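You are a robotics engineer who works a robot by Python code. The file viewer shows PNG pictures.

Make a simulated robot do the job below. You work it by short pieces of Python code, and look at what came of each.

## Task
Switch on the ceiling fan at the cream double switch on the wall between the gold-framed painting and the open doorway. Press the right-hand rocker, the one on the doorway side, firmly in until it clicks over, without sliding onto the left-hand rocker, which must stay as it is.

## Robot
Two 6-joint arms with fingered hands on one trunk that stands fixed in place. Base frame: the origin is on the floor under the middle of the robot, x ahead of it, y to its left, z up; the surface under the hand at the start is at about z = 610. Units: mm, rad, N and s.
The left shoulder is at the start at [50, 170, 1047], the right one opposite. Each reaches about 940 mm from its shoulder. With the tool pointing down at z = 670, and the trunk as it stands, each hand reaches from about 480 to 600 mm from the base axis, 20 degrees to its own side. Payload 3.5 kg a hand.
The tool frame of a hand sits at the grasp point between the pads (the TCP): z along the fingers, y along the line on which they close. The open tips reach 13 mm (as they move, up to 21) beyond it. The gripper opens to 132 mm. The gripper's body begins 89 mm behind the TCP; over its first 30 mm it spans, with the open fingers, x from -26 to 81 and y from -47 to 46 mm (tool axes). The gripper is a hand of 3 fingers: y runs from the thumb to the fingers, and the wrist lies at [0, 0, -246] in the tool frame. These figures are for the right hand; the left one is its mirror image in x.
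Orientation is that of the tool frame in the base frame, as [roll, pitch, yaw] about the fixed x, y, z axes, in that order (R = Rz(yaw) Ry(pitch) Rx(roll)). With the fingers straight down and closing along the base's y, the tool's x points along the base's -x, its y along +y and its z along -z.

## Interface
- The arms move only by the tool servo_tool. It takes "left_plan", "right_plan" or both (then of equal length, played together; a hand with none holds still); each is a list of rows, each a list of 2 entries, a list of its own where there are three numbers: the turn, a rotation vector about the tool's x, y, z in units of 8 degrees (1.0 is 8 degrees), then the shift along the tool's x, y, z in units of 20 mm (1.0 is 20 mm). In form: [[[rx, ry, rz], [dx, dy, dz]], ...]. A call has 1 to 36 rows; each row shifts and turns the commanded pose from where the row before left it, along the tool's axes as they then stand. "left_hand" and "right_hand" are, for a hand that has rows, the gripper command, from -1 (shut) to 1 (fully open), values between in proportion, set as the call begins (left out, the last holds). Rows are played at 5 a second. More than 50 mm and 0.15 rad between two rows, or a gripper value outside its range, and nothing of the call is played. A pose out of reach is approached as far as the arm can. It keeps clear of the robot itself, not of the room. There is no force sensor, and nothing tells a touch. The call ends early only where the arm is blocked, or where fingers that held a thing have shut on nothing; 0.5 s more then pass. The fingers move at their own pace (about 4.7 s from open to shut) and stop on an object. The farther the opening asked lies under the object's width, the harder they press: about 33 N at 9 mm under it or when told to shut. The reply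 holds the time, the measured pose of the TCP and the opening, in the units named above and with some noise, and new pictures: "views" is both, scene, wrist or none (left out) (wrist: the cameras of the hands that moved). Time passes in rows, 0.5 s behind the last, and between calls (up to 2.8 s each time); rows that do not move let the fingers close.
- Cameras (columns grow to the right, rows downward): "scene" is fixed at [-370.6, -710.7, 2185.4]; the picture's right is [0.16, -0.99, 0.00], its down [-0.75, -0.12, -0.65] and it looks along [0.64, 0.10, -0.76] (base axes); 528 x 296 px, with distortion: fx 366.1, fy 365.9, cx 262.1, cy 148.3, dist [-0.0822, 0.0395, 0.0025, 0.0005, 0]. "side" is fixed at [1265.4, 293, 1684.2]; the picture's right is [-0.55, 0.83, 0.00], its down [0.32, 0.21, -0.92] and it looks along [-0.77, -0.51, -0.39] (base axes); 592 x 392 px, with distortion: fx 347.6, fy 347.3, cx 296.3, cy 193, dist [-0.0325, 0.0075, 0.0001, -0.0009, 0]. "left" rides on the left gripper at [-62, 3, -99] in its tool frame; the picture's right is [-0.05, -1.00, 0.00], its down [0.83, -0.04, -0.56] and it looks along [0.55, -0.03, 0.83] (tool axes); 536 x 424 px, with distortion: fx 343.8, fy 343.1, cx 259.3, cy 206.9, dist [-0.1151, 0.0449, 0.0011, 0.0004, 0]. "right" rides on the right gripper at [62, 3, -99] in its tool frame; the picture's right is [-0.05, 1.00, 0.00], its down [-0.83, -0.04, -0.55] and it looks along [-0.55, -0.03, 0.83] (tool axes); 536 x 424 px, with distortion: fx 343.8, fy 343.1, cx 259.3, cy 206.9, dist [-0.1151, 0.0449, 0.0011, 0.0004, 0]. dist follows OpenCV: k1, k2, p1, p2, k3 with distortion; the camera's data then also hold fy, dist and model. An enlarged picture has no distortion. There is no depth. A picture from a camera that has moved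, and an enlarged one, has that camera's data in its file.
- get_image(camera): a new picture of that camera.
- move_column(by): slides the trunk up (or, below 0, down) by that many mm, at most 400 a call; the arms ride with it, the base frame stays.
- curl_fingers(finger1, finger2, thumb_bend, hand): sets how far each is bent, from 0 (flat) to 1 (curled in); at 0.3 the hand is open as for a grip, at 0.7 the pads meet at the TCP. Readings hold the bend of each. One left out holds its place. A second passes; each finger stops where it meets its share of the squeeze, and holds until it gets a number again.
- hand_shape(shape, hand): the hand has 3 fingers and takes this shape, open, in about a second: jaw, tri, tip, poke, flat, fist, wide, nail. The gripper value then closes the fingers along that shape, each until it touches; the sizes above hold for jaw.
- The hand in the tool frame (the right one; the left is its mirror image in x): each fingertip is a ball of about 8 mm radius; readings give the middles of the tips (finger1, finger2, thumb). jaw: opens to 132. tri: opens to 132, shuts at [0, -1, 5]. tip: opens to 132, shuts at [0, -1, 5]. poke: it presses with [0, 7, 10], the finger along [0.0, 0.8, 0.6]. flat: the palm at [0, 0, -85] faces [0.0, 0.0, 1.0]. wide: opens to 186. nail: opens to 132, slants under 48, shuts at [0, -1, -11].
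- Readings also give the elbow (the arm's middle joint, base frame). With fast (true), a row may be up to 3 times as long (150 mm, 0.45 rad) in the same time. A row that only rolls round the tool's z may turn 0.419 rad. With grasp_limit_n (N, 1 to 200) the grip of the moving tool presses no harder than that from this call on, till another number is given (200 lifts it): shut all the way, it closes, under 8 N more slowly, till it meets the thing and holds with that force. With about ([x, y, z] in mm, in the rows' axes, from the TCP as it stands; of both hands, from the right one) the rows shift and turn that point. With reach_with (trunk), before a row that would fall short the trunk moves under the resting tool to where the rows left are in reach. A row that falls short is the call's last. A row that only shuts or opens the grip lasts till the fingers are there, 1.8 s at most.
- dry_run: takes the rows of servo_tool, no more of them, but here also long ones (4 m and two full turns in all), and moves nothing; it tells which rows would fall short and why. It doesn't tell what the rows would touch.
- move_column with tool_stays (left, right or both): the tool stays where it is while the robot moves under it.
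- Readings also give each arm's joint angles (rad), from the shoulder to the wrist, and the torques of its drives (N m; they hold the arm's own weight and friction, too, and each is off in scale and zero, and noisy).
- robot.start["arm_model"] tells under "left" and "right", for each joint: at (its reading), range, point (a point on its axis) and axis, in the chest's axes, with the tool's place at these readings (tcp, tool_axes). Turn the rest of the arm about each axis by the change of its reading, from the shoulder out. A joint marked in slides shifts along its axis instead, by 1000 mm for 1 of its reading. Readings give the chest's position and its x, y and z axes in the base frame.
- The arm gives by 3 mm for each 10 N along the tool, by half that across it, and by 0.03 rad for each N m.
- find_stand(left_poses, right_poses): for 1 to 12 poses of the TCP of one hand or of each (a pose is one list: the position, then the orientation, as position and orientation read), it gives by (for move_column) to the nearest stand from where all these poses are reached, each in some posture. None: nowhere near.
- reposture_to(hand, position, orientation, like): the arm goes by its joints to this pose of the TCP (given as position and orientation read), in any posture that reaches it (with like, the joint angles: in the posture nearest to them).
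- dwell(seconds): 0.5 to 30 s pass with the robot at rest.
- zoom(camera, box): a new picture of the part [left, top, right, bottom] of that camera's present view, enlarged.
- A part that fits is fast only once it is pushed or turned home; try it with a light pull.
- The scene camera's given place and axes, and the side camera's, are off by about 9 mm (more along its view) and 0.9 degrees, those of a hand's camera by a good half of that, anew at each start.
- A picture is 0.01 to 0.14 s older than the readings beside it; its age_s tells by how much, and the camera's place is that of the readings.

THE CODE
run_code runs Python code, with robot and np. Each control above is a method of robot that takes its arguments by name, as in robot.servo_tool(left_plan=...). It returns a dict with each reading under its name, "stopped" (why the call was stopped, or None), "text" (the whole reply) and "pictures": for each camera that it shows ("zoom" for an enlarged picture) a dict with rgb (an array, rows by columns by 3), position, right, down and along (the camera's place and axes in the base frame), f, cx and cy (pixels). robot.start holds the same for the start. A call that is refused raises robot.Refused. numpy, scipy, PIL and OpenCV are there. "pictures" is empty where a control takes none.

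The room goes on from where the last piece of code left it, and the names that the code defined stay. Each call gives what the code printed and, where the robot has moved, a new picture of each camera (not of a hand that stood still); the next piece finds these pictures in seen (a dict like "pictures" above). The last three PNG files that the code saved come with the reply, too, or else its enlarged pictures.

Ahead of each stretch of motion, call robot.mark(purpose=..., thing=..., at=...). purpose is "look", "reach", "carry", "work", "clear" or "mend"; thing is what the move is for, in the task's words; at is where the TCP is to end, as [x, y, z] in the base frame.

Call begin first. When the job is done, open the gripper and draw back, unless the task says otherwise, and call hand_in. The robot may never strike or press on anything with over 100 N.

Request:
begin()

```text
The code runs in /workdir/runs/start0.
time_s: 0.0
left_position: [682.1, 169.5, 1088.0]
left_orientation: [-3.141, 0.0, 3.141]
left_grip_width: 132.1
left_shape: jaw
left_bend: [0.3, 0.3, 0.3]
left_fingertips: [[-11.6, 73.7, 4.8], [11.7, 73.2, 5.2], [-0.3, -75.3, 4.2]]
left_joint angles: [0.0, 1.998, 0.0, 0.276, 0.0, -1.998, 1.571]
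left_joint torques: [-2.45, 10.63, 2.05, 9.41, -0.32, -0.1, -0.29]
left_elbow: [592.2, 169.1, 1295.5]
right_position: [680.9, -169.8, 1080.5]
right_orientation: [-3.141, -0.001, 3.141]
right_grip_width: 132.0
right_shape: jaw
right_bend: [0.3, 0.3, 0.3]
right_fingertips: [[11.5, 74.4, 4.5], [-12.0, 74.1, 4.5], [0.0, -74.6, 4.0]]
right_joint angles: [0.0, 1.986, 0.0, 0.271, 0.0, -1.986, -1.571]
right_joint torques: [0.59, 12.86, 0.26, 7.76, 0.03, 0.03, -0.23]
right_elbow: [591.8, -168.6, 1283.7]
trunk travel left (down, up): [-532.0, 178.0]
chest position: [0.3, -0.2, 1046.5]
chest axes: [[1.0, 0.0, -0.0004], [0.0, 1.0, 0.0], [0.0004, 0.0, 1.0]]
at 0 s; pictures: scene, right, left, side
```

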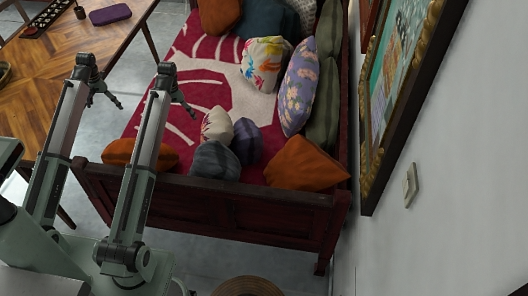

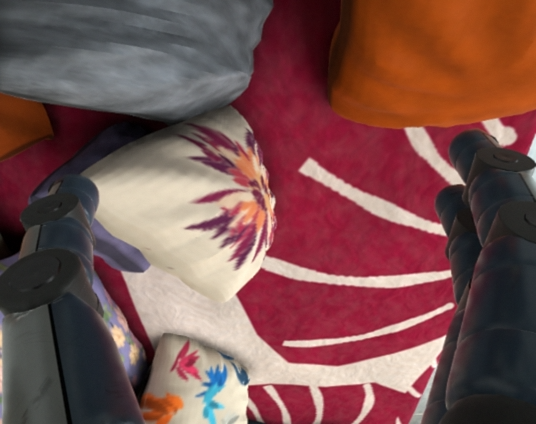

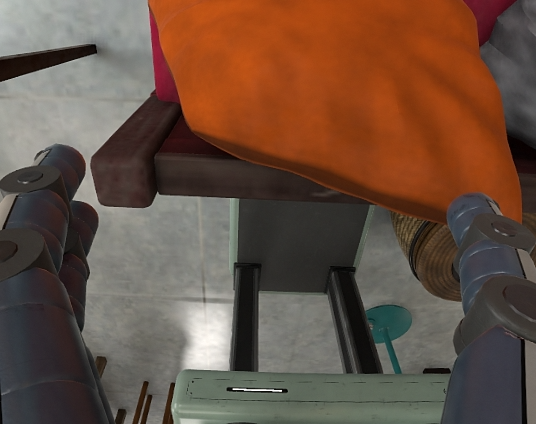

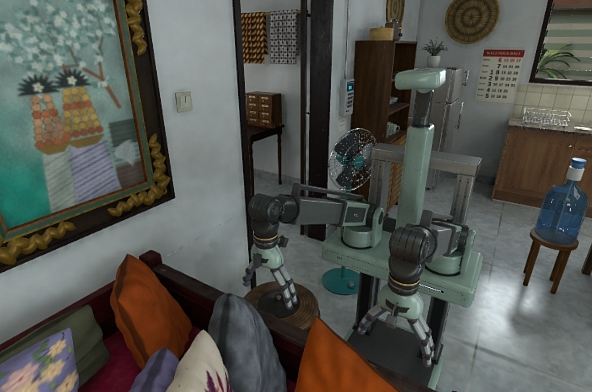

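```python
import json
from PIL import Image
print({k:v for k,v in robot.start.items() if k not in('pictures','text')})
z1=robot.zoom(camera='scene',box=[380,155,440,215])
z2=robot.zoom(camera='side',box=[158,77,208,127])
for z in (z1,z2):
    print(z['text']); p=z['pictures']['zoom']; print({k:v for k,v in p.items() if k!='rgb'}, p['rgb'].shape)
```

```text
{'stopped': None, 'time_s': 0.0, 'left_position': [682.1, 169.5, 1088.0], 'left_orientation': [-3.141, 0.0, 3.141], 'left_grip_width': 132.1, 'left_shape': 'jaw', 'left_bend': [0.3, 0.3, 0.3], 'left_fingertips': [[-11.6, 73.7, 4.8], [11.7, 73.2, 5.2], [-0.3, -75.3, 4.2]], 'left_joint angles': [0.0, 1.998, 0.0, 0.276, 0.0, -1.998, 1.571], 'left_joint torques': [-2.45, 10.63, 2.05, 9.41, -0.32, -0.1, -0.29], 'left_elbow': [592.2, 169.1, 1295.5], 'right_position': [680.9, -169.8, 1080.5], 'right_orientation': [-3.141, -0.001, 3.141], 'right_grip_width': 132.0, 'right_shape': 'jaw', 'right_bend': [0.3, 0.3, 0.3], 'right_fingertips': [[11.5, 74.4, 4.5], [-12.0, 74.1, 4.5], [0.0, -74.6, 4.0]], 'right_joint angles': [0.0, 1.986, 0.0, 0.271, 0.0, -1.986, -1.571], 'right_joint torques': [0.59, 12.86, 0.26, 7.76, 0.03, 0.03, -0.23], 'right_elbow': [591.8, -168.6, 1283.7], 'trunk travel left (down, up)': [-532.0, 178.0], 'chest position': [0.3, -0.2, 1046.5], 'chest axes': [[1.0, 0.0, -0.0004], [0.0, 1.0, 0.0], [0.0004, 0.0, 1.0]], 'arm_model': {'left': {'at': [0.0, 1.99823, 0.00017, 0.27489, 0.0, -1.99805, 1.5708], 'range': [[-1.8675, 1.8675], [0.66323, 2.40855], [0.0, 0.0], [0.0, 0.27925], [-2.86234, 2.86234], [-2.00713, 2.00713], [-3.00197, 3.00197]], 'point': [[49.6, 170.0, -129.3], [49.6, 170.0, 0.7], [322.5, 170.0, 125.2], [590.9, 170.0, 247.5], [590.9, 170.0, 247.5], [681.9, 170.0, 289.0], [681.9, 170.0, 224.0]], 'axis':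 [[-0.0004, 0.0, 1.0], [0.0, -1.0, 0.0], [0.0, 0.0, 0.0], [0.9099, 0.0, 0.4149], [-0.9099, 0.0, -0.4149], [0.0, -1.0, -0.0001], [-0.0005, -0.0001, 1.0]], 'slides': [False, False, False, True, False, False, False], 'tcp': [682.0, 170.0, 42.7], 'tool_axes': [[-1.0, 0.0, -0.0005], [0.0, 1.0, 0.0001], [0.0005, 0.0001, -1.0]]}, 'right': {'at': [0.0, 1.98706, 0.0, 0.27105, 0.0, -1.98706, -1.5708], 'range': [[-1.8675, 1.8675], [0.66323, 2.40855], [0.0, 0.0], [0.0, 0.27925], [-2.86234, 2.86234], [-2.00713, 2.00713], [-3.00197, 3.00197]], 'point': [[49.6, -170.0, -129.3], [49.6, -170.0, 0.7], [323.9, -170.0, 122.1], [590.0, -170.0, 239.9], [590.0, -170.0, 239.9], [681.5, -170.0, 280.3], [681.5, -170.0, 215.3]], 'axis': [[0.0004, 0.0, -1.0], [0.0, -1.0, 0.0], [0.0, 0.0, 0.0], [0.9145, 0.0, 0.4046], [0.9145, 0.0, 0.4046], [-0.0001, -1.0, 0.0001], [0.0003, -0.0001, -1.0]], 'slides': [False, False, False, True, False, False, False], 'tcp': [681.5, -170.0, 34.0], 'tool_axes': [[-1.0, 0.0001, -0.0003], [0.0001, 1.0, -0.0001], [0.0003, -0.0001, -1.0]]}}}
4.85 times; it has an f, cx and cy of its own
{'position': array([-370.6, -710.7, 2185.4]), 'right': array([ 0.1553, -0.9879,  0.    ]), 'down': array([-0.7499, -0.1179, -0.6509]), 'along': array([ 0.643 ,  0.1011, -0.7592]), 'f': 1775.1, 'cx': -463.5, 'cy': -32.1, 'age_s': 0.022} (296, 528, 3)
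7.73 times; it has an f, cx and cy of its own
{'position': array([1265.4,  293. , 1684.2]), 'right': array([-0.5504,  0.8349,  0.    ]), 'down': array([ 0.3242,  0.2138, -0.9215]), 'along': array([-0.7694, -0.5072, -0.3884]), 'f': 2685.8, 'cx': 1175.8, 'cy': 904.0, 'age_s': 0.04} (393, 592, 3)
at 0 s; pictures: 002_zoom.png, 003_zoom.png
```

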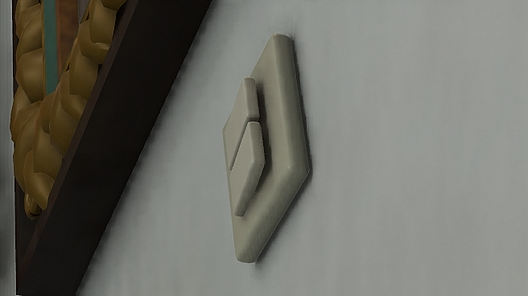

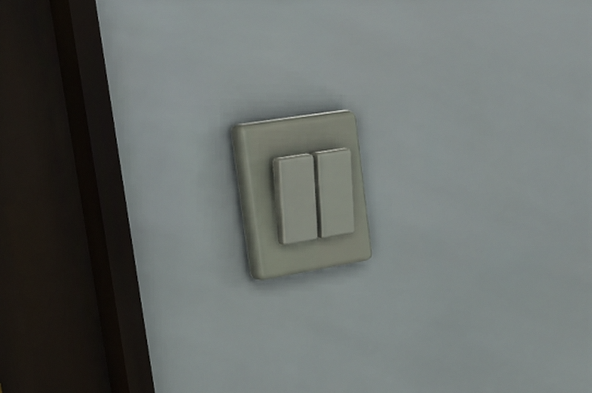

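```python
import cv2
from scipy.spatial.transform import Rotation as Rot
def ray(p,u,v):
    d=p['along']+p['right']*(u-p['cx'])/p['f']+p['down']*(v-p['cy'])/p['f']
    return np.array(p['position'],float), d/np.linalg.norm(d)
def tri(rs):
    A=np.zeros((3,3));b=np.zeros(3)
    for o,d in rs:
        M=np.eye(3)-np.outer(d,d);A+=M;b+=M@o
    x=np.linalg.solve(A,b)
    return x,[np.linalg.norm(np.cross(x-o,d)) for o,d in rs]
def proj(p,X):
    d=np.array(X,float)-p['position']
    return np.array([p['cx']+p['f']*(d@p['right'])/(d@p['along']),p['cy']+p['f']*(d@p['down'])/(d@p['along'])])
a=z1['pictures']['zoom'];b=z2['pictures']['zoom']
pairs={'plate TL':((274,35),(237,125)),'plate TR':((296,171),(353,112)),'plate BR':((238,262),(371,258)),
'L TL':((245,78),(278,158)),'L TR':((247,116),(312,155)),'R TL':((248,123),(318,153)),'R TR':((253,160),(350,149)),'R BR':((234,215),(354,232)),'L BL':((223,131),(284,243))}
for k,(u,v) in pairs.items():
    x,e=tri([ray(a,*u),ray(b,*v)]);print(k,x.round(1),np.round(e,1))
Image.fromarray(a['rgb'][20:280,190:340]).resize((600,1040),Image.BICUBIC).save('a.png')
Image.fromarray(b['rgb'][90:300,210:390]).resize((900,1050),Image.BICUBIC).save('b.png')
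```

```text
plate TL [ 245.5 -999.  1492.2] [13.8 13.8]
plate TR [  161.7 -1000.1  1492.1] [13.4 13.4]
plate BR [ 161.9 -998.1 1408.6] [13.4 13.4]
L TL [ 229.3 -988.3 1474. ] [13.1 13.1]
L TR [ 205.8 -987.3 1473.2] [13.2 13.2]
R TL [ 201.2 -987.3 1473.8] [13.4 13.4]
R TR [ 178.2 -987.2 1474. ] [13. 13.]
R BR [ 177.8 -992.1 1426.4] [13.1 13.1]
L BL [ 230.2 -991.1 1426.8] [13. 13.]
at 0 s; pictures: a.png, b.png
```

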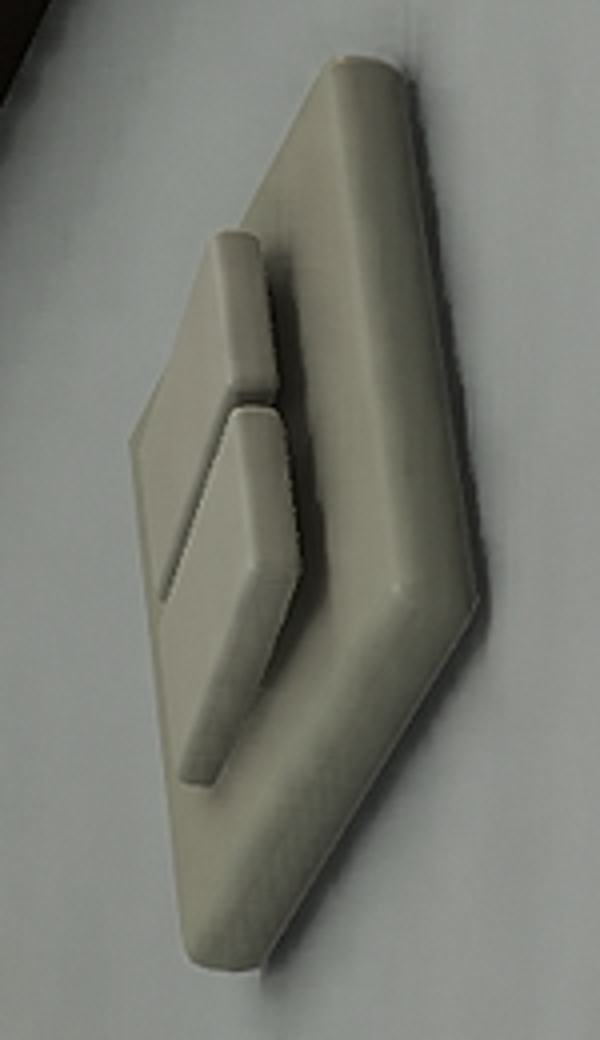

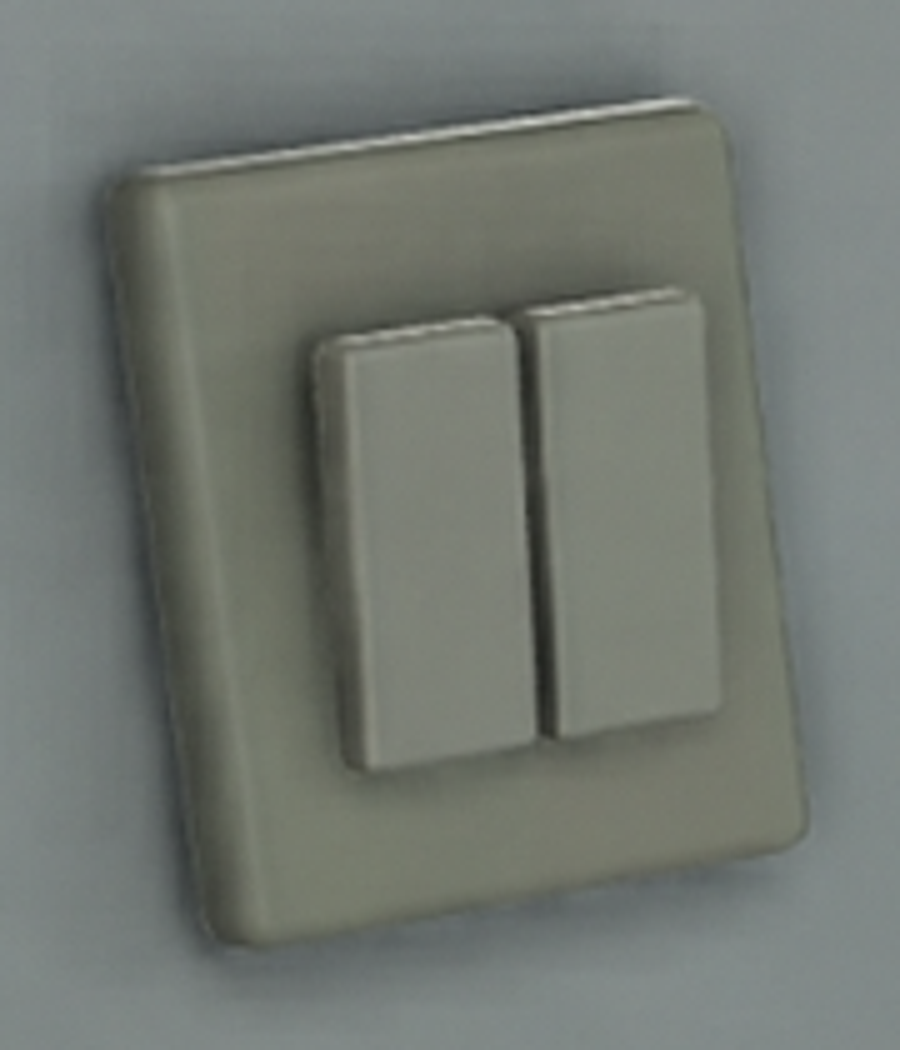

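```python
robot.mark(purpose='reach',thing='right-hand rocker of the cream double switch',at=[190,-880,1464])
r=robot.hand_shape(shape='poke',hand='right')
print(r['text'])
z3=robot.zoom(camera='side',box=[225,215,335,325])
z4=robot.zoom(camera='scene',box=[140,55,220,135])
```

```text
time_s: 1.6
left_position: [681.9, 169.4, 1088.0]
left_orientation: [-3.141, 0.0, 3.141]
left_grip_width: 132.1
left_shape: jaw
left_bend: [0.3, 0.3, 0.3]
left_fingertips: [[-11.6, 73.7, 4.8], [11.7, 73.2, 5.2], [-0.3, -75.3, 4.2]]
left_joint angles: [0.0, 1.998, 0.0, 0.274, 0.0, -1.998, 1.571]
left_joint torques: [-2.41, 10.54, 2.07, 9.42, -0.35, -0.12, -0.31]
left_elbow: [592.2, 169.1, 1295.5]
right_position: [680.8, -170.1, 1080.6]
right_orientation: [-3.141, -0.001, 3.141]
right_grip_width: 0.2
right_shape: poke
right_bend: [0.72, 0.72, 1.0]
right_fingertips: [[11.8, 16.8, -18.0], [-12.1, 16.7, -18.2], [-0.6, 25.8, -15.2]]
right_joint angles: [0.0, 1.986, 0.0, 0.271, 0.0, -1.988, -1.571]
right_joint torques: [0.32, 12.74, 0.28, 8.3, 0.07, -0.02, -0.19]
right_elbow: [587.3, -171.9, 1284.0]
trunk travel left (down, up): [-532.0, 178.0]
chest position: [0.3, -0.2, 1046.5]
chest axes: [[1.0, 0.0, -0.0004], [0.0, 1.0, 0.0], [0.0004, 0.0, 1.0]]
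at 2 s; pictures: scene, right, side, 005_zoom.png, 006_zoom.png
```

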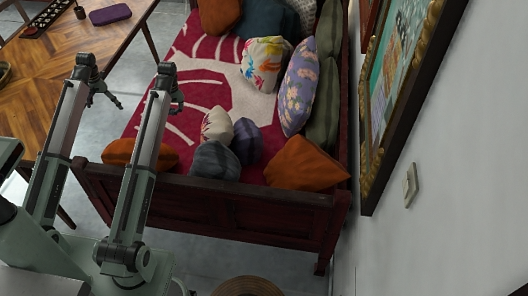

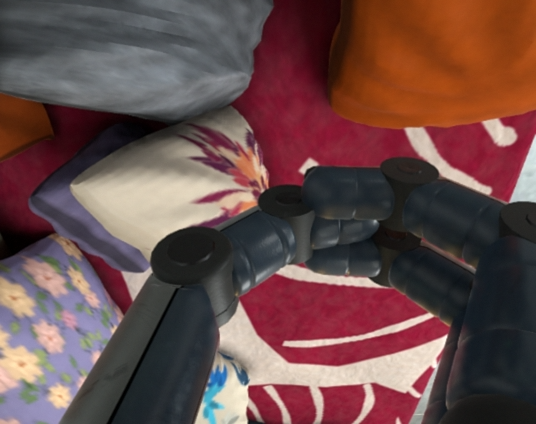

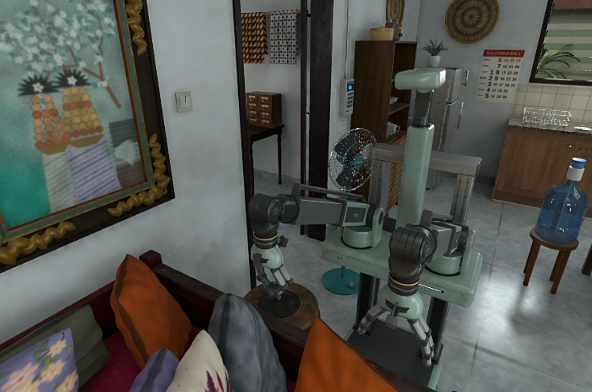

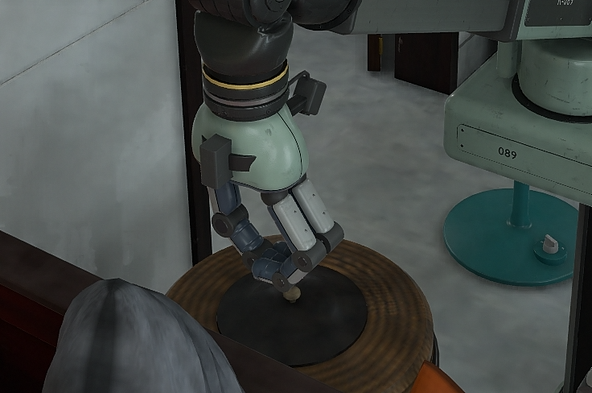

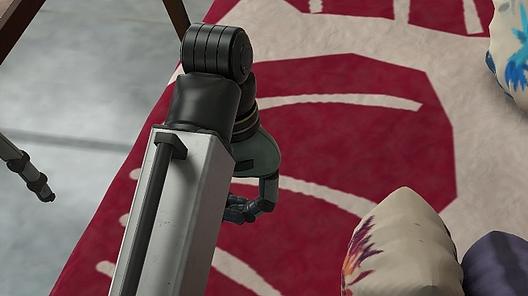

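```python
g=robot.get_image(camera='right')
print(g['text']); print(g.keys())
print({k:v for k,v in g['pictures']['right'].items() if k!='rgb'})
Image.fromarray(g['pictures']['right']['rgb']).resize((1072,848),Image.BICUBIC).save('a.png')
d=robot.dry_run(right_plan=[[[0,0,0],[0,0,0]]]); print(d)
```

```text
taken
dict_keys(['stopped', 'text', 'taken', 'pictures'])
{'position': array([ 619.5, -165.8, 1177.8]), 'right': array([ 5.170e-02,  9.986e-01, -5.000e-04]), 'down': array([ 0.8312, -0.0428,  0.5543]), 'along': array([ 0.5535, -0.0291, -0.8323]), 'f': 343.8, 'cx': 259.3, 'cy': 206.9, 'fy': 343.1, 'dist': array([-0.1151,  0.0449,  0.0011,  0.0004,  0.    ]), 'model': 'radial', 'age_s': 0.034}
{'stopped': None, 'text': 'every row is in reach\nright fingertips at the last pose, as now bent (base frame): [[670.0, -153.0, 1098.0], [694.0, -153.0, 1098.0], [682.0, -144.0, 1095.0]]', 'every row is in reach': '', 'right fingertips at the last pose, as now bent (base frame)': [[670.0, -153.0, 1098.0], [694.0, -153.0, 1098.0], [682.0, -144.0, 1095.0]], 'pictures': {}}
at 2 s; pictures: scene, side, a.png
```

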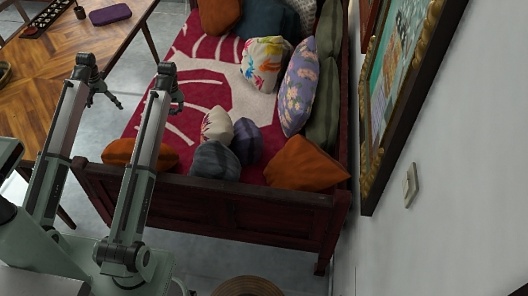

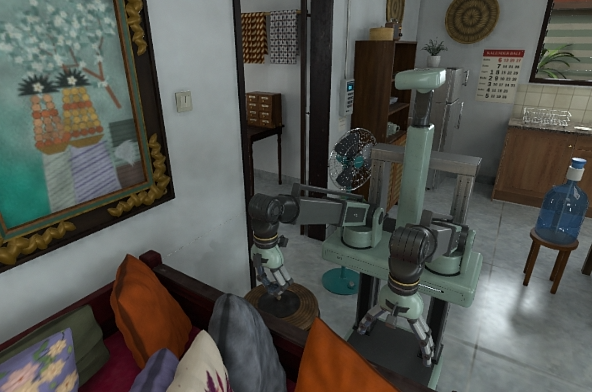

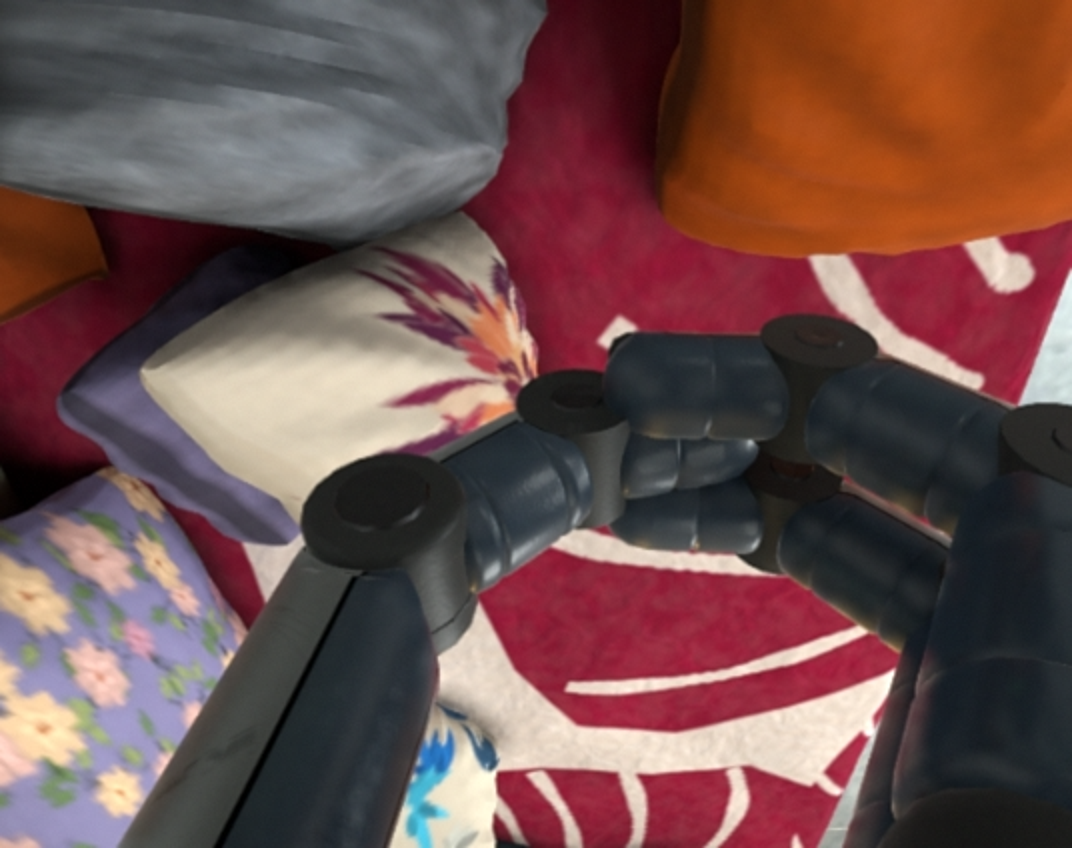

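```python
def Rof(o): return Rot.from_euler('xyz',o).as_matrix()
def Rtilt(deg):
    a=np.radians(deg)
    x=np.array([-1,0,0.]);z=np.array([0,-np.cos(a),np.sin(a)]);y=np.cross(z,x)
    return np.c_[x,y,z]
def rows_from(poses):
    rows=[]
    for (p0,R0),(p1,R1) in zip(poses[:-1],poses[1:]):
        rv=Rot.from_matrix(R0.T@R1).as_rotvec()/np.radians(8)
        rows.append([rv.tolist(),(R0.T@(p1-p0)/20).tolist()])
    return rows
def ease(n,k=4):
    w=np.array([min(1,(i+0.7)/k,(n-i-0.3)/k) for i in range(n)]);return np.r_[0,np.cumsum(w)/w.sum()]
def line(p0,R0,p1,R1,n,k=4):
    p0=np.array(p0,float);p1=np.array(p1,float)
    rv=Rot.from_matrix(R0.T@R1).as_rotvec()
    return [(p0+s*(p1-p0),R0@Rot.from_rotvec(s*rv).as_matrix()) for s in ease(n,k)]
p0=np.array(r['right_position']);R0=Rof(r['right_orientation'])
RP=Rtilt(10)
tipT=np.array([0,-30,12.])
tgt=np.array([190,-988,1464.])
p1=tgt+[0,148,0]-RP@tipT
print(p1)
path=line(p0,R0,p1,RP,26)
rows=rows_from(path)
print(max(np.linalg.norm(x[1])*20 for x in rows))
print(robot.dry_run(right_plan=rows)['text'])
p2=tgt+[0,-15,0]-RP@tipT
print(robot.dry_run(right_plan=rows+rows_from(line(p1,RP,p2,RP,6,1)))['text'])
for p,R in path[::3]+[(p2,RP)]:
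    w=p+R@[0,0,-246]-[50,-170,1047];print(p.round(),np.linalg.norm(w).round(),np.degrees(np.arcsin(w[2]/np.linalg.norm(w))).round(),np.degrees(np.arccos(w@R[:,2]/np.linalg.norm(w))).round())
# painting's near corner
def rayd(p,u,v):
    K=np.array([[p['f'],0,p['cx']],[0,p.get('fy',p['f']),p['cy']],[0,0,1]])
    x,y=cv2.undistortPoints(np.array([[[u,v]]],float),K,np.array(p.get('dist',np.zeros(5))))[0,0]
    d=p['along']+p['right']*x+p['down']*y
    return np.array(p['position'],float),d/np.linalg.norm(d)
print('frame corner',tri([rayd(seen['scene'],361,215),rayd(seen['side'],175,197)]))
```

```text
[ 190.         -833.39175229 1432.37198928]
40.044023752515514
right hand would fall short: row 4, 6 (row 4: joint 5 at its end (1 is at the shoulder); short by 37.0 mm and 0.07 rad; another posture of the arm reaches the last pose; with reach_with the robot looks for a place from which the rows are in reach)
right fingertips at the last pose, as now bent (base frame): [[179.0, -819.0, 1411.0], [203.0, -819.0, 1411.0], [191.0, -824.0, 1403.0]]
right hand would fall short: row 4, 6 (row 4: joint 5 at its end (1 is at the shoulder); short by 37.0 mm and 0.07 rad; another posture of the arm reaches the last pose; with reach_with the robot looks for a place from which the rows are in reach)
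right fingertips at the last pose, as now bent (base frame): [[179.0, -982.0, 1411.0], [203.0, -982.0, 1411.0], [191.0, -986.0, 1403.0]]
[ 681. -170. 1081.] 690.0 24.0 114.0
[ 653. -208. 1101.] 673.0 26.0 116.0
[ 589. -294. 1147.] 635.0 32.0 118.0
[ 523. -383. 1194.] 597.0 36.0 115.0
[ 457. -472. 1241.] 562.0 41.0 107.0
[ 392. -561. 1288.] 533.0 44.0 94.0
[ 326. -650. 1335.] 518.0 44.0 76.0
[ 260. -739. 1382.] 523.0 43.0 56.0
[ 203. -816. 1423.] 551.0 39.0 37.0
[ 190. -996. 1432.] 692.0 30.0 23.0
frame corner (array([ 349.73571231, -964.64089921, 1045.4652117 ]), [np.float64(10.936067655501411), np.float64(10.936067655501486)])
at 2 s; pictures: scene, side
```

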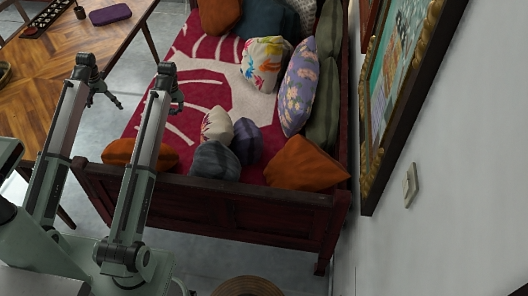

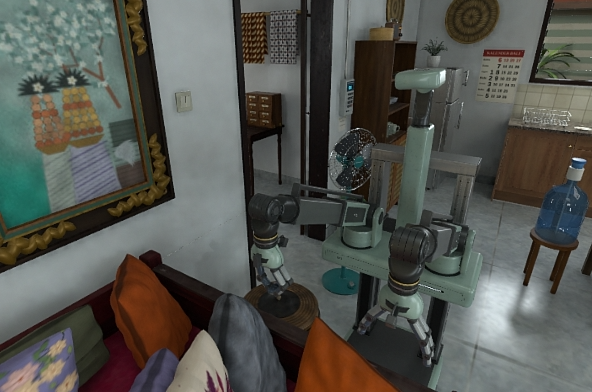

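```python
from scipy.optimize import least_squares
M=robot.start['arm_model']['right']
def fk(q,chest=np.array([0.3,-0.2,1046.5])):
    p=np.array(M['tcp'],float);R=np.array(M['tool_axes'],float).T
    for i in range(6,-1,-1):
        ax=np.array(M['axis'][i],float);d=q[i]-M['at'][i]
        if np.linalg.norm(ax)<.5: continue
        ax/=np.linalg.norm(ax)
        if M['slides'][i]: p=p+ax*1000*d
        else:
            Q=Rot.from_rotvec(ax*d).as_matrix();c=np.array(M['point'][i]);p=c+Q@(p-c);R=Q@R
    return p+chest,Rot.from_matrix(R).as_matrix()
def ik(p,R,q0):
    def f(q):
        pp,RR=fk(q);return np.r_[pp-p,300*Rot.from_matrix(R.T@RR).as_rotvec(),q[2]*100]
    s=least_squares(f,q0);return s.x,s.cost
q0=np.array(r['right_joint angles'])
q1,c=ik(p1,RP,[1.25,2.2,0,0.15,0.3,-0.6,-0.3]);print(q1.round(3),c)
path=[fk(q0+s*(q1-q0)) for s in ease(28)]
path[0]=(p0,R0)
rows=rows_from(path)
print(max(np.linalg.norm(x[1])*20 for x in rows),max(np.linalg.norm(x[0])*8 for x in rows))
for p,R in path[::2]: print(p.round(),R[:,2].round(2))
print(robot.dry_run(right_plan=rows)['text'])
print(robot.dry_run(right_plan=rows+rows_from(line(p1,RP,p2,RP,6,1)))['text'])
```

```text
[ 1.249  2.228 -0.     0.14  -0.623 -0.563 -2.654] 3.581104089790579e-26
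44.16298688640034 5.753199256214096
[ 681. -170. 1081.] [-0. -0. -1.]
[ 687. -193. 1082.] [ 0.04 -0.02 -1.  ]
[ 696. -257. 1092.] [ 0.14 -0.07 -0.99]
[ 697. -338. 1107.] [ 0.25 -0.16 -0.95]
[ 687. -420. 1127.] [ 0.33 -0.28 -0.9 ]
[ 665. -501. 1151.] [ 0.39 -0.4  -0.83]
[ 631. -577. 1180.] [ 0.41 -0.53 -0.74]
[ 587. -646. 1211.] [ 0.41 -0.66 -0.63]
[ 533. -707. 1245.] [ 0.38 -0.77 -0.52]
[ 471. -757. 1281.] [ 0.32 -0.86 -0.39]
[ 404. -795. 1318.] [ 0.25 -0.93 -0.25]
[ 334. -820. 1356.] [ 0.17 -0.98 -0.11]
[ 264. -833. 1393.] [ 0.08 -1.    0.02]
[ 210. -835. 1422.] [ 0.02 -0.99  0.13]
[ 190. -833. 1432.] [ 0.   -0.98  0.17]
every row is in reach
right fingertips at the last pose, as now bent (base frame): [[179.0, -819.0, 1411.0], [203.0, -819.0, 1411.0], [191.0, -824.0, 1403.0]]
every row is in reach
right fingertips at the last pose, as now bent (base frame): [[179.0, -982.0, 1411.0], [203.0, -982.0, 1411.0], [191.0, -986.0, 1403.0]]
at 2 s; pictures: scene, side
```

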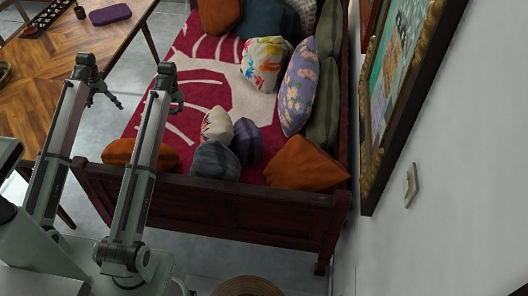

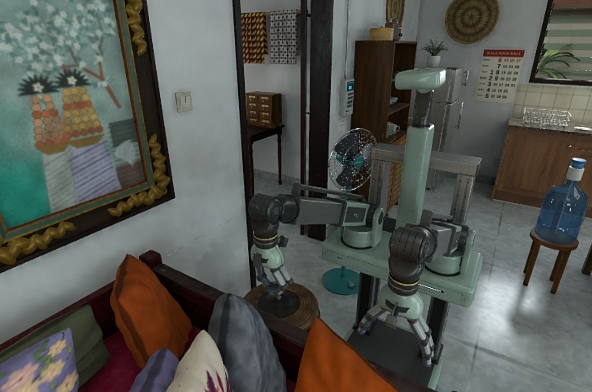

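```python
robot.mark(purpose='reach',thing='right-hand rocker of the cream double switch',at=p1.round().tolist())
r=robot.servo_tool(right_plan=rows,views='wrist')
def show(r): print('stopped',r['stopped']);print('\n'.join(l for l in r['text'].split('\n') if not l.startswith('left')))
show(r)
cmd=(p1.copy(),RP.copy())
rA=r
```

```text
stopped None
time_s: 8.4
right_position: [190.4, -834.3, 1430.9]
right_orientation: [-1.399, -0.002, 3.14]
right_grip_width: 0.2
right_shape: poke
right_bend: [0.72, 0.72, 1.0]
right_fingertips: [[12.1, 19.0, -21.9], [-11.4, 18.6, -22.2], [-0.3, 27.0, -20.1]]
right_joint angles: [1.246, 2.227, 0.0, 0.14, -0.63, -0.565, -2.651]
right_joint torques: [0.35, 9.67, 0.08, 13.0, -0.32, 0.83, -0.2]
right_elbow: [163.1, -512.8, 1329.7]
right joints allow a turn about the tool's z of: [5.585, -0.349]
trunk travel left (down, up): [-532.0, 178.0]
chest position: [0.2, -1.2, 1045.4]
chest axes: [[1.0, 0.0, 0.0001], [0.0, 1.0, 0.0005], [-0.0001, -0.0005, 1.0]]
at 8 s; pictures: scene, right, side
```

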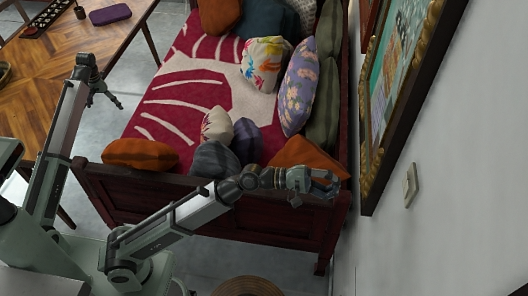

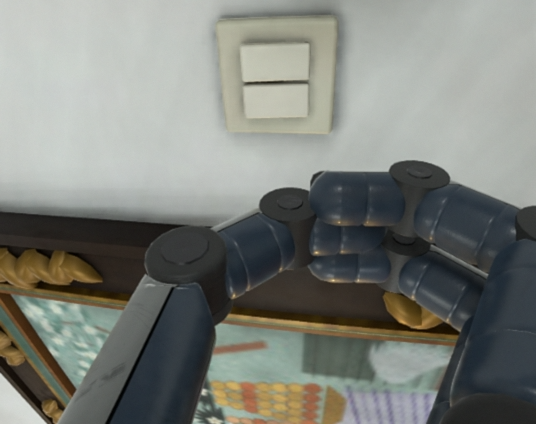

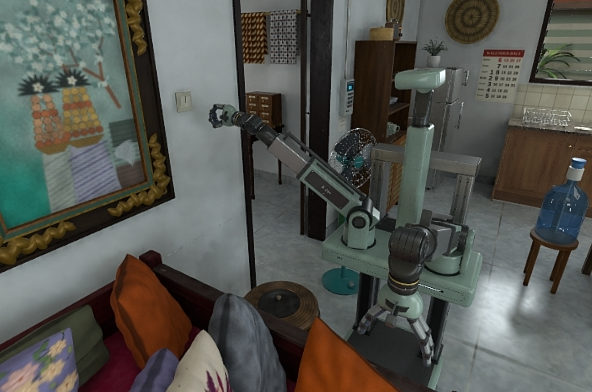

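```python
r=robot.curl_fingers(thumb_bend=0.55,hand='right')
show(r)
rA=r
zA=robot.zoom(camera='right',box=[200,0,355,150])['pictures']['zoom']
print({k:v for k,v in zA.items() if k!='rgb'})
Image.fromarray(zA['rgb']).resize((zA['rgb'].shape[1]*2,zA['rgb'].shape[0]*2),Image.BICUBIC).save('a.png')
sA=robot.zoom(camera='scene',box=[290,150,430,220])['pictures']['zoom']
Image.fromarray(sA['rgb']).resize((1056,592),Image.BICUBIC).save('b.png')
dA=robot.zoom(camera='side',box=[165,80,255,140])['pictures']['zoom']
Image.fromarray(dA['rgb']).resize((1184,786),Image.BICUBIC).save('c.png')
```

```text
stopped None
time_s: 9.8
right_position: [190.6, -834.2, 1431.1]
right_orientation: [-1.399, -0.002, 3.14]
right_grip_width: 0.2
right_shape: fingers
right_bend: [0.75, 0.75, 0.91]
right_fingertips: [[11.7, 13.8, -23.1], [-11.9, 12.8, -22.8], [0.6, 19.8, -23.2]]
right_joint angles: [1.246, 2.227, 0.0, 0.14, -0.63, -0.565, -2.651]
right_joint torques: [0.43, 9.31, 0.4, 12.97, -0.27, 0.87, -0.23]
right_elbow: [165.9, -515.6, 1327.9]
trunk travel left (down, up): [-532.0, 178.0]
chest position: [0.2, -1.2, 1045.4]
chest axes: [[1.0, 0.0, 0.0001], [0.0, 1.0, 0.0005], [-0.0001, -0.0005, 1.0]]
{'position': array([ 129.3, -736.6, 1409.8]), 'right': array([ 0.0513, -0.1697, -0.9842]), 'down': array([ 0.8306,  0.5544, -0.0523]), 'along': array([ 0.5545, -0.8148,  0.1694]), 'f': 903.0, 'cx': 217.6, 'cy': 571.3, 'age_s': 0.053}
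at 10 s; pictures: scene, side, a.png, b.png, c.png
```

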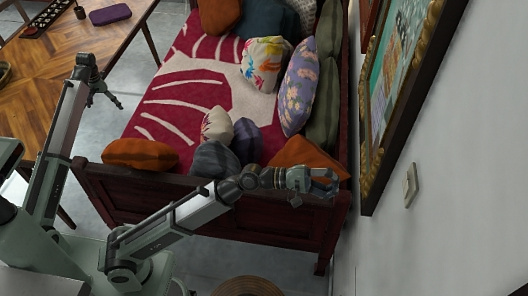

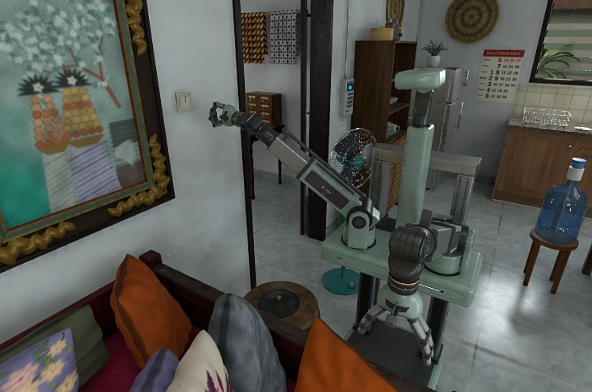

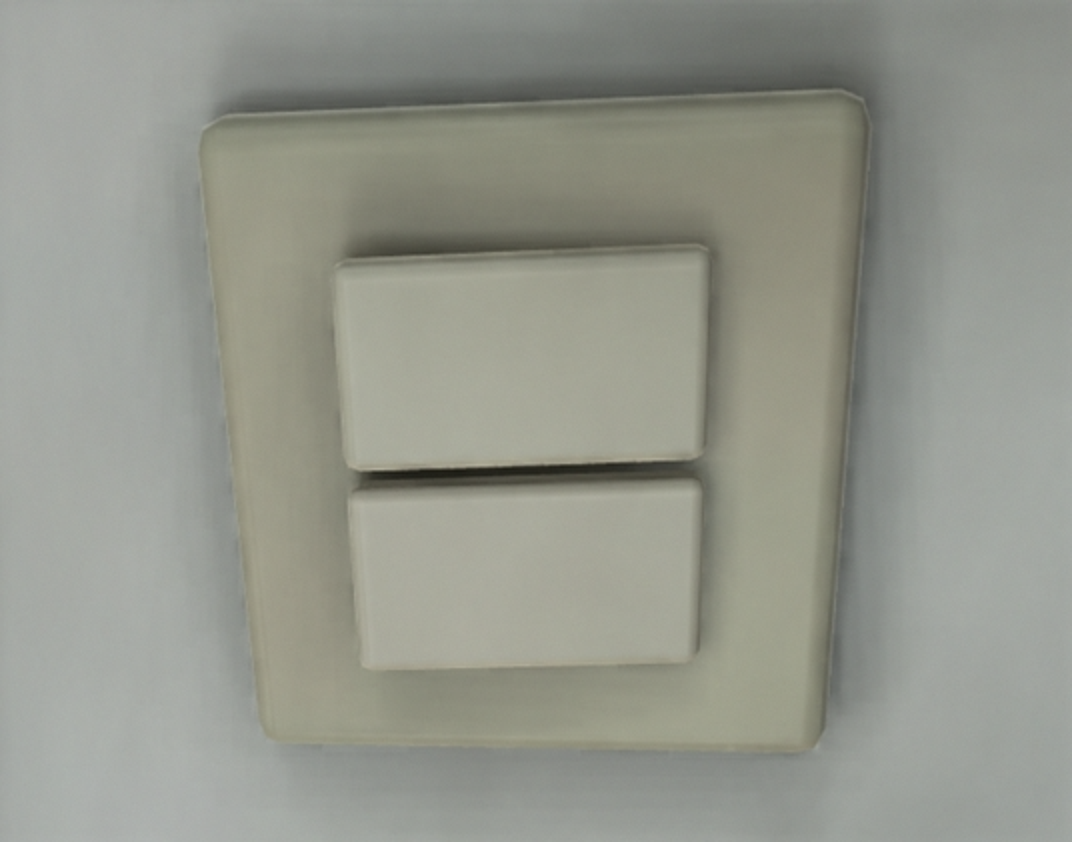

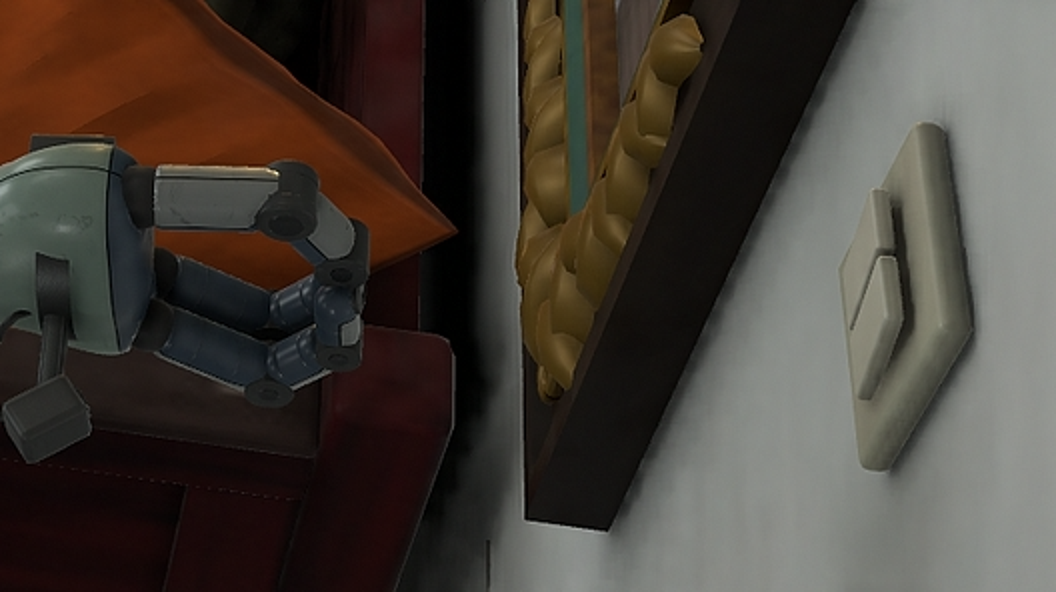

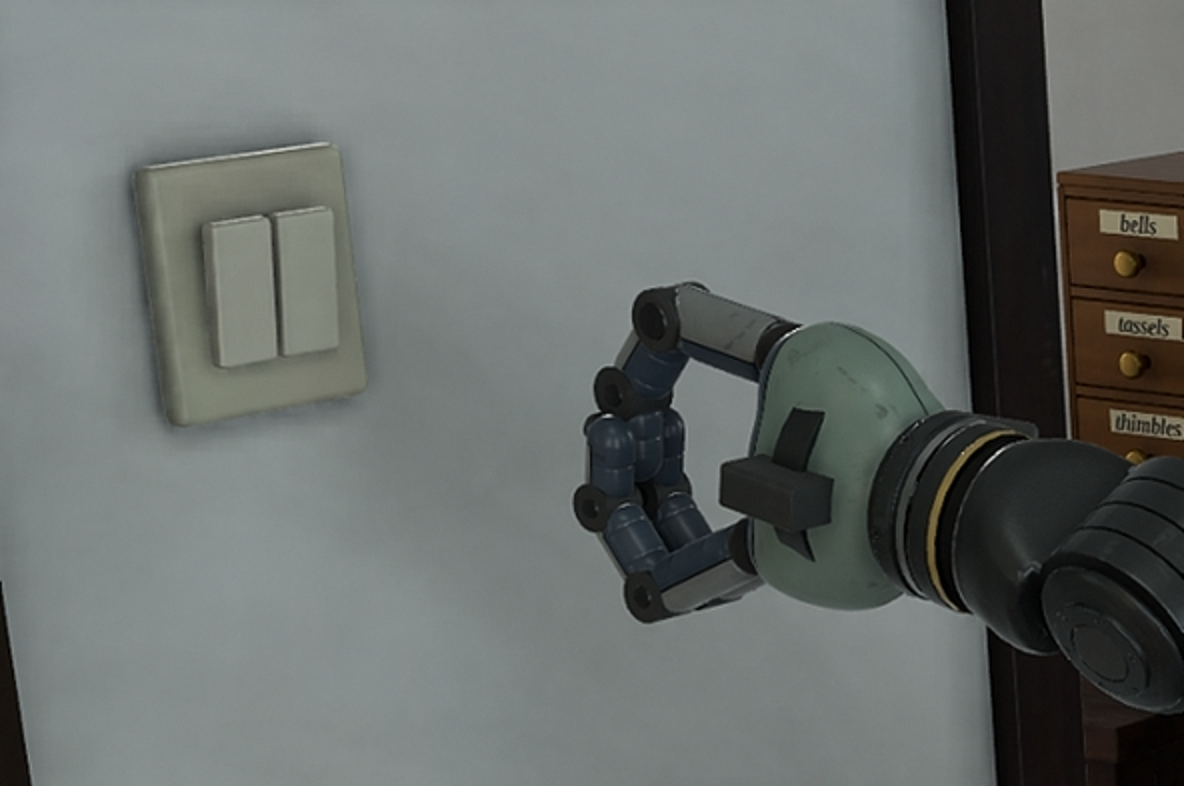

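```python
hA={'R TR':(340,270),'R TL':(353,466),'R BR':(704,254),'R BL':(699,456),'L TR':(354,497),'L TL':(367,665),'L BL':(692,658)}
for k in ['R TR','R TL','R BR','L TR','L TL','L BL']:
    h=ray(zA,hA[k][0]/2-.25,hA[k][1]/2-.25)
    x1,e1=tri([h,ray(a,*pairs[k][0])]);x2,e2=tri([h,ray(b,*pairs[k][1])])
    print(k,x1.round(1),np.round(e1[0],1),x2.round(1),np.round(e2[0],1))
def ony(rr,y): o,d=rr;return o+d*(y-o[1])/d[1]
for y in(-975,-990,-1005):
    print(y)
    for k in hA: print('  ',k,ony(ray(zA,hA[k][0]/2,hA[k][1]/2),y-(0 if ' T' in k else 4.5)).round(1))
    for k,uv in {'pTR':(205,128),'pBR':(866,100),'pTL':(265,741),'pBL':(822,750)}.items(): print('  ',k,ony(ray(zA,uv[0]/2,uv[1]/2),y-13).round(1))
# fixed-camera offset, from the fingertips
pc=np.array(r['right_position']);Rc=Rof(r['right_orientation'])
for t in r['right_fingertips']+[[62,3,-99]]:
    X=pc+Rc@t;print(X.round(1),(2*proj(sA,X)).round(),(2*proj(dA,X)).round())
print('thumb mid joint by fixed cams',tri([ray(sA,290/2,197/2),ray(dA,675/2,314/2)]))
g=robot.get_image(camera='right')['pictures']['right']
Image.fromarray(g['rgb']).resize((1072,848),Image.BICUBIC).save('a.png')
```

```text
R TR [ 166.  -979.4 1467.5] 3.2 [  167.7 -1016.8  1476.5] 2.4
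R TL [ 189.2 -979.5 1467.3] 2.6 [  194.1 -1013.8  1476.6] 3.0
R BR [ 165.3 -983.2 1421.9] 2.4 [  167.6 -1021.7  1426.1] 3.9
L TR [ 193.2 -979.4 1467.5] 2.7 [  198.7 -1013.4  1476.3] 2.6
L TL [ 217.  -980.9 1467.9] 2.8 [  224.3 -1012.1  1476.7] 3.3
L BL [ 216.5 -982.9 1422.3] 3.1 [  224.1 -1016.   1426.8] 4.7
-975
   R TR [ 162.7 -975.  1464.5]
   R TL [ 185.9 -975.  1464.7]
   R BR [ 162.8 -979.5 1420.4]
   R BL [ 186.2 -979.5 1420.3]
   L TR [ 189.8 -975.  1464.9]
   L TL [ 212.4 -975.  1464.8]
   L BL [ 212.6 -979.5 1420.5]
   pTR [ 147.8 -988.  1483.6]
   pBR [ 148.  -988.  1402.3]
   pTL [ 228.8 -988.  1484.4]
   pBL [ 228.9 -988.  1402. ]
-990
   R TR [ 164.8 -990.  1468. ]
   R TL [ 189.5 -990.  1468.2]
   R BR [ 164.9 -994.5 1421.1]
   R BL [ 189.8 -994.5 1421. ]
   L TR [ 193.6 -990.  1468.4]
   L TL [ 217.6 -990.  1468.3]
   L BL [ 217.8 -994.5 1421.2]
   pTR [  148.9 -1003.   1488. ]
   pBR [  149.1 -1003.   1401.8]
   pTL [  234.7 -1003.   1488.9]
   pBL [  234.8 -1003.   1401.6]
-1005
   R TR [  166.9 -1005.   1471.4]
   R TL [  193.  -1005.   1471.6]
   R BR [  166.9 -1009.5  1421.7]
   R BL [  193.3 -1009.5  1421.6]
   L TR [  197.5 -1005.   1471.8]
   L TL [  222.9 -1005.   1471.7]
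   L BL [  222.9 -1009.5  1421.8]
   pTR [  150.  -1018.   1492.4]
   pBR [  150.2 -1018.   1401.4]
   pTL [  240.7 -1018.   1493.4]
   pBL [  240.8 -1018.   1401.1]
[ 178.9 -813.8 1413.6] [339. 320.] [738. 456.]
[ 202.5 -813.9 1414.6] [342. 263.] [686. 464.]
[ 190.  -814.7 1407.6] [340. 304.] [713. 479.]
[ 128.7 -737.1 1411.3] [103. 417.] [1012.  463.]
thumb mid joint by fixed cams (array([ 204.24078533, -797.77114053, 1459.16408633]), [np.float64(10.80955813255685), np.float64(10.80955813255673)])
at 10 s; pictures: a.png
```

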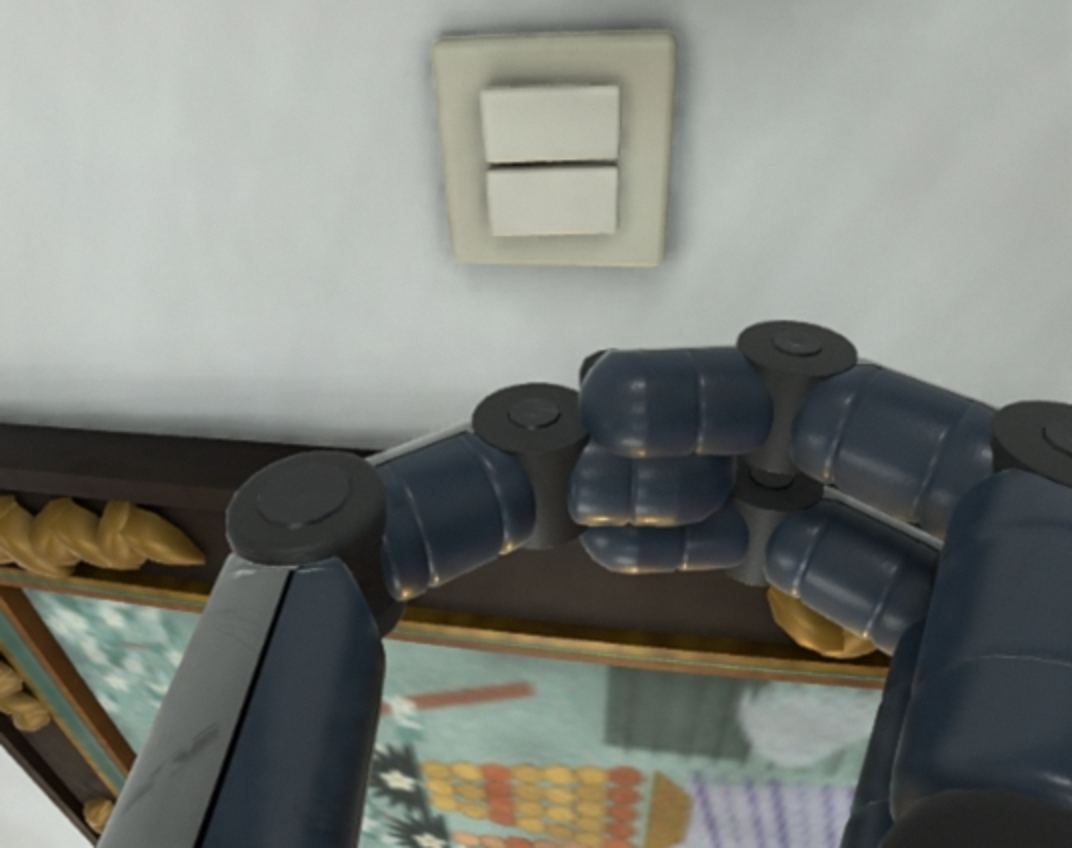

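```python
tipT=np.array([0,-34,12.])
p2=np.array([177,-986+8+40,1458.])-RP@tipT+[0,1,1.3]
robot.mark(purpose='reach',thing='right-hand rocker of the cream double switch',at=p2.round().tolist())
r=robot.servo_tool(right_plan=rows_from(line(cmd[0],cmd[1],p2,RP,10,3)))
cmd=(p2.copy(),RP.copy());print(p2)
show(r)
```

```text
[ 177.         -931.086345   1423.73275827]
stopped None
time_s: 12.3
right_position: [178.4, -931.3, 1421.6]
right_orientation: [-1.399, -0.002, 3.14]
right_grip_width: 0.2
right_shape: fingers
right_bend: [0.76, 0.76, 0.9]
right_fingertips: [[12.3, 11.7, -23.1], [-11.8, 12.5, -22.3], [0.7, 18.8, -22.9]]
right_joint angles: [1.328, 2.129, 0.0, 0.209, -0.581, -0.449, -2.651]
right_joint torques: [0.82, 11.16, 0.39, 11.21, -0.29, 0.98, -0.18]
right_elbow: [156.8, -608.4, 1325.7]
right joints allow a turn about the tool's z of: [5.585, -0.349]
trunk travel left (down, up): [-532.0, 178.0]
chest position: [0.2, -1.3, 1045.4]
chest axes: [[1.0, 0.0, 0.0001], [0.0, 1.0, 0.0007], [-0.0001, -0.0007, 1.0]]
at 12 s; pictures: scene, right, side
```

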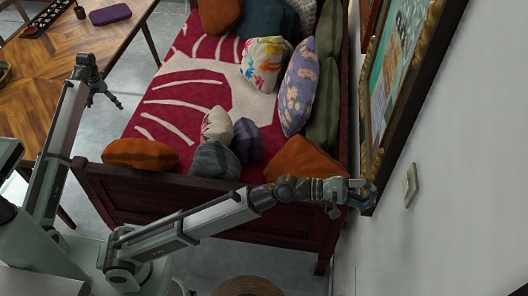

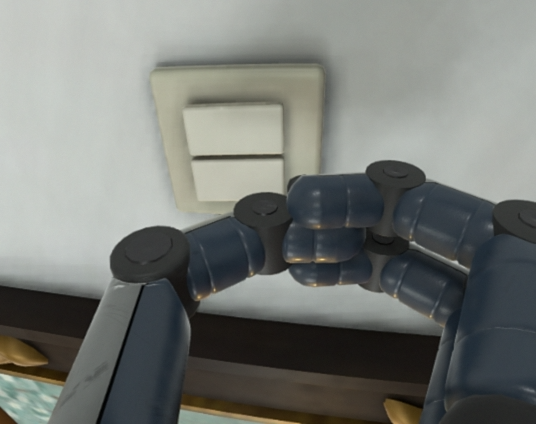

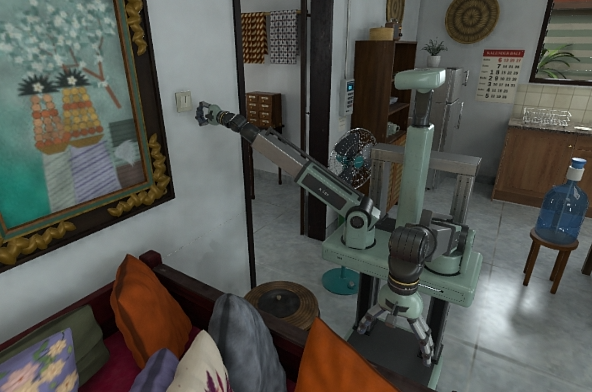

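```python
rB=r
zB=robot.zoom(camera='right',box=[135,50,345,225])['pictures']['zoom']
robot.mark(purpose='mend',thing='free the thumb to press the right-hand rocker',at=p2.round().tolist())
r=robot.curl_fingers(finger1=0.0,finger2=0.0,thumb_bend=0.55,hand='right')
show(r)
Image.fromarray(zB['rgb']).resize((zB['rgb'].shape[1]*2,zB['rgb'].shape[0]*2),Image.BICUBIC).save('a.png')
g=robot.get_image(camera='right')['pictures']['right']
Image.fromarray(g['rgb']).resize((1072,848),Image.BICUBIC).save('b.png')
dB=robot.zoom(camera='side',box=[165,80,255,140])['pictures']['zoom']
Image.fromarray(dB['rgb']).resize((1184,786),Image.BICUBIC).save('c.png')
```

```text
stopped None
time_s: 13.6
right_position: [178.5, -931.3, 1421.6]
right_orientation: [-1.399, -0.002, 3.14]
right_grip_width: 64.2
right_shape: fingers
right_bend: [0.44, 0.44, 0.44]
right_fingertips: [[12.1, 52.0, -4.8], [-12.5, 52.2, -4.5], [0.8, -25.9, -0.6]]
right_joint angles: [1.328, 2.129, 0.0, 0.209, -0.583, -0.449, -2.651]
right_joint torques: [0.55, 11.27, 0.22, 10.94, -0.22, 0.87, -0.2]
right_elbow: [156.8, -608.4, 1325.7]
trunk travel left (down, up): [-532.0, 178.0]
chest position: [0.2, -1.3, 1045.4]
chest axes: [[1.0, 0.0, 0.0001], [0.0, 1.0, 0.0006], [-0.0001, -0.0006, 1.0]]
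at 14 s; pictures: scene, right, side, a.png, b.png, c.png
```

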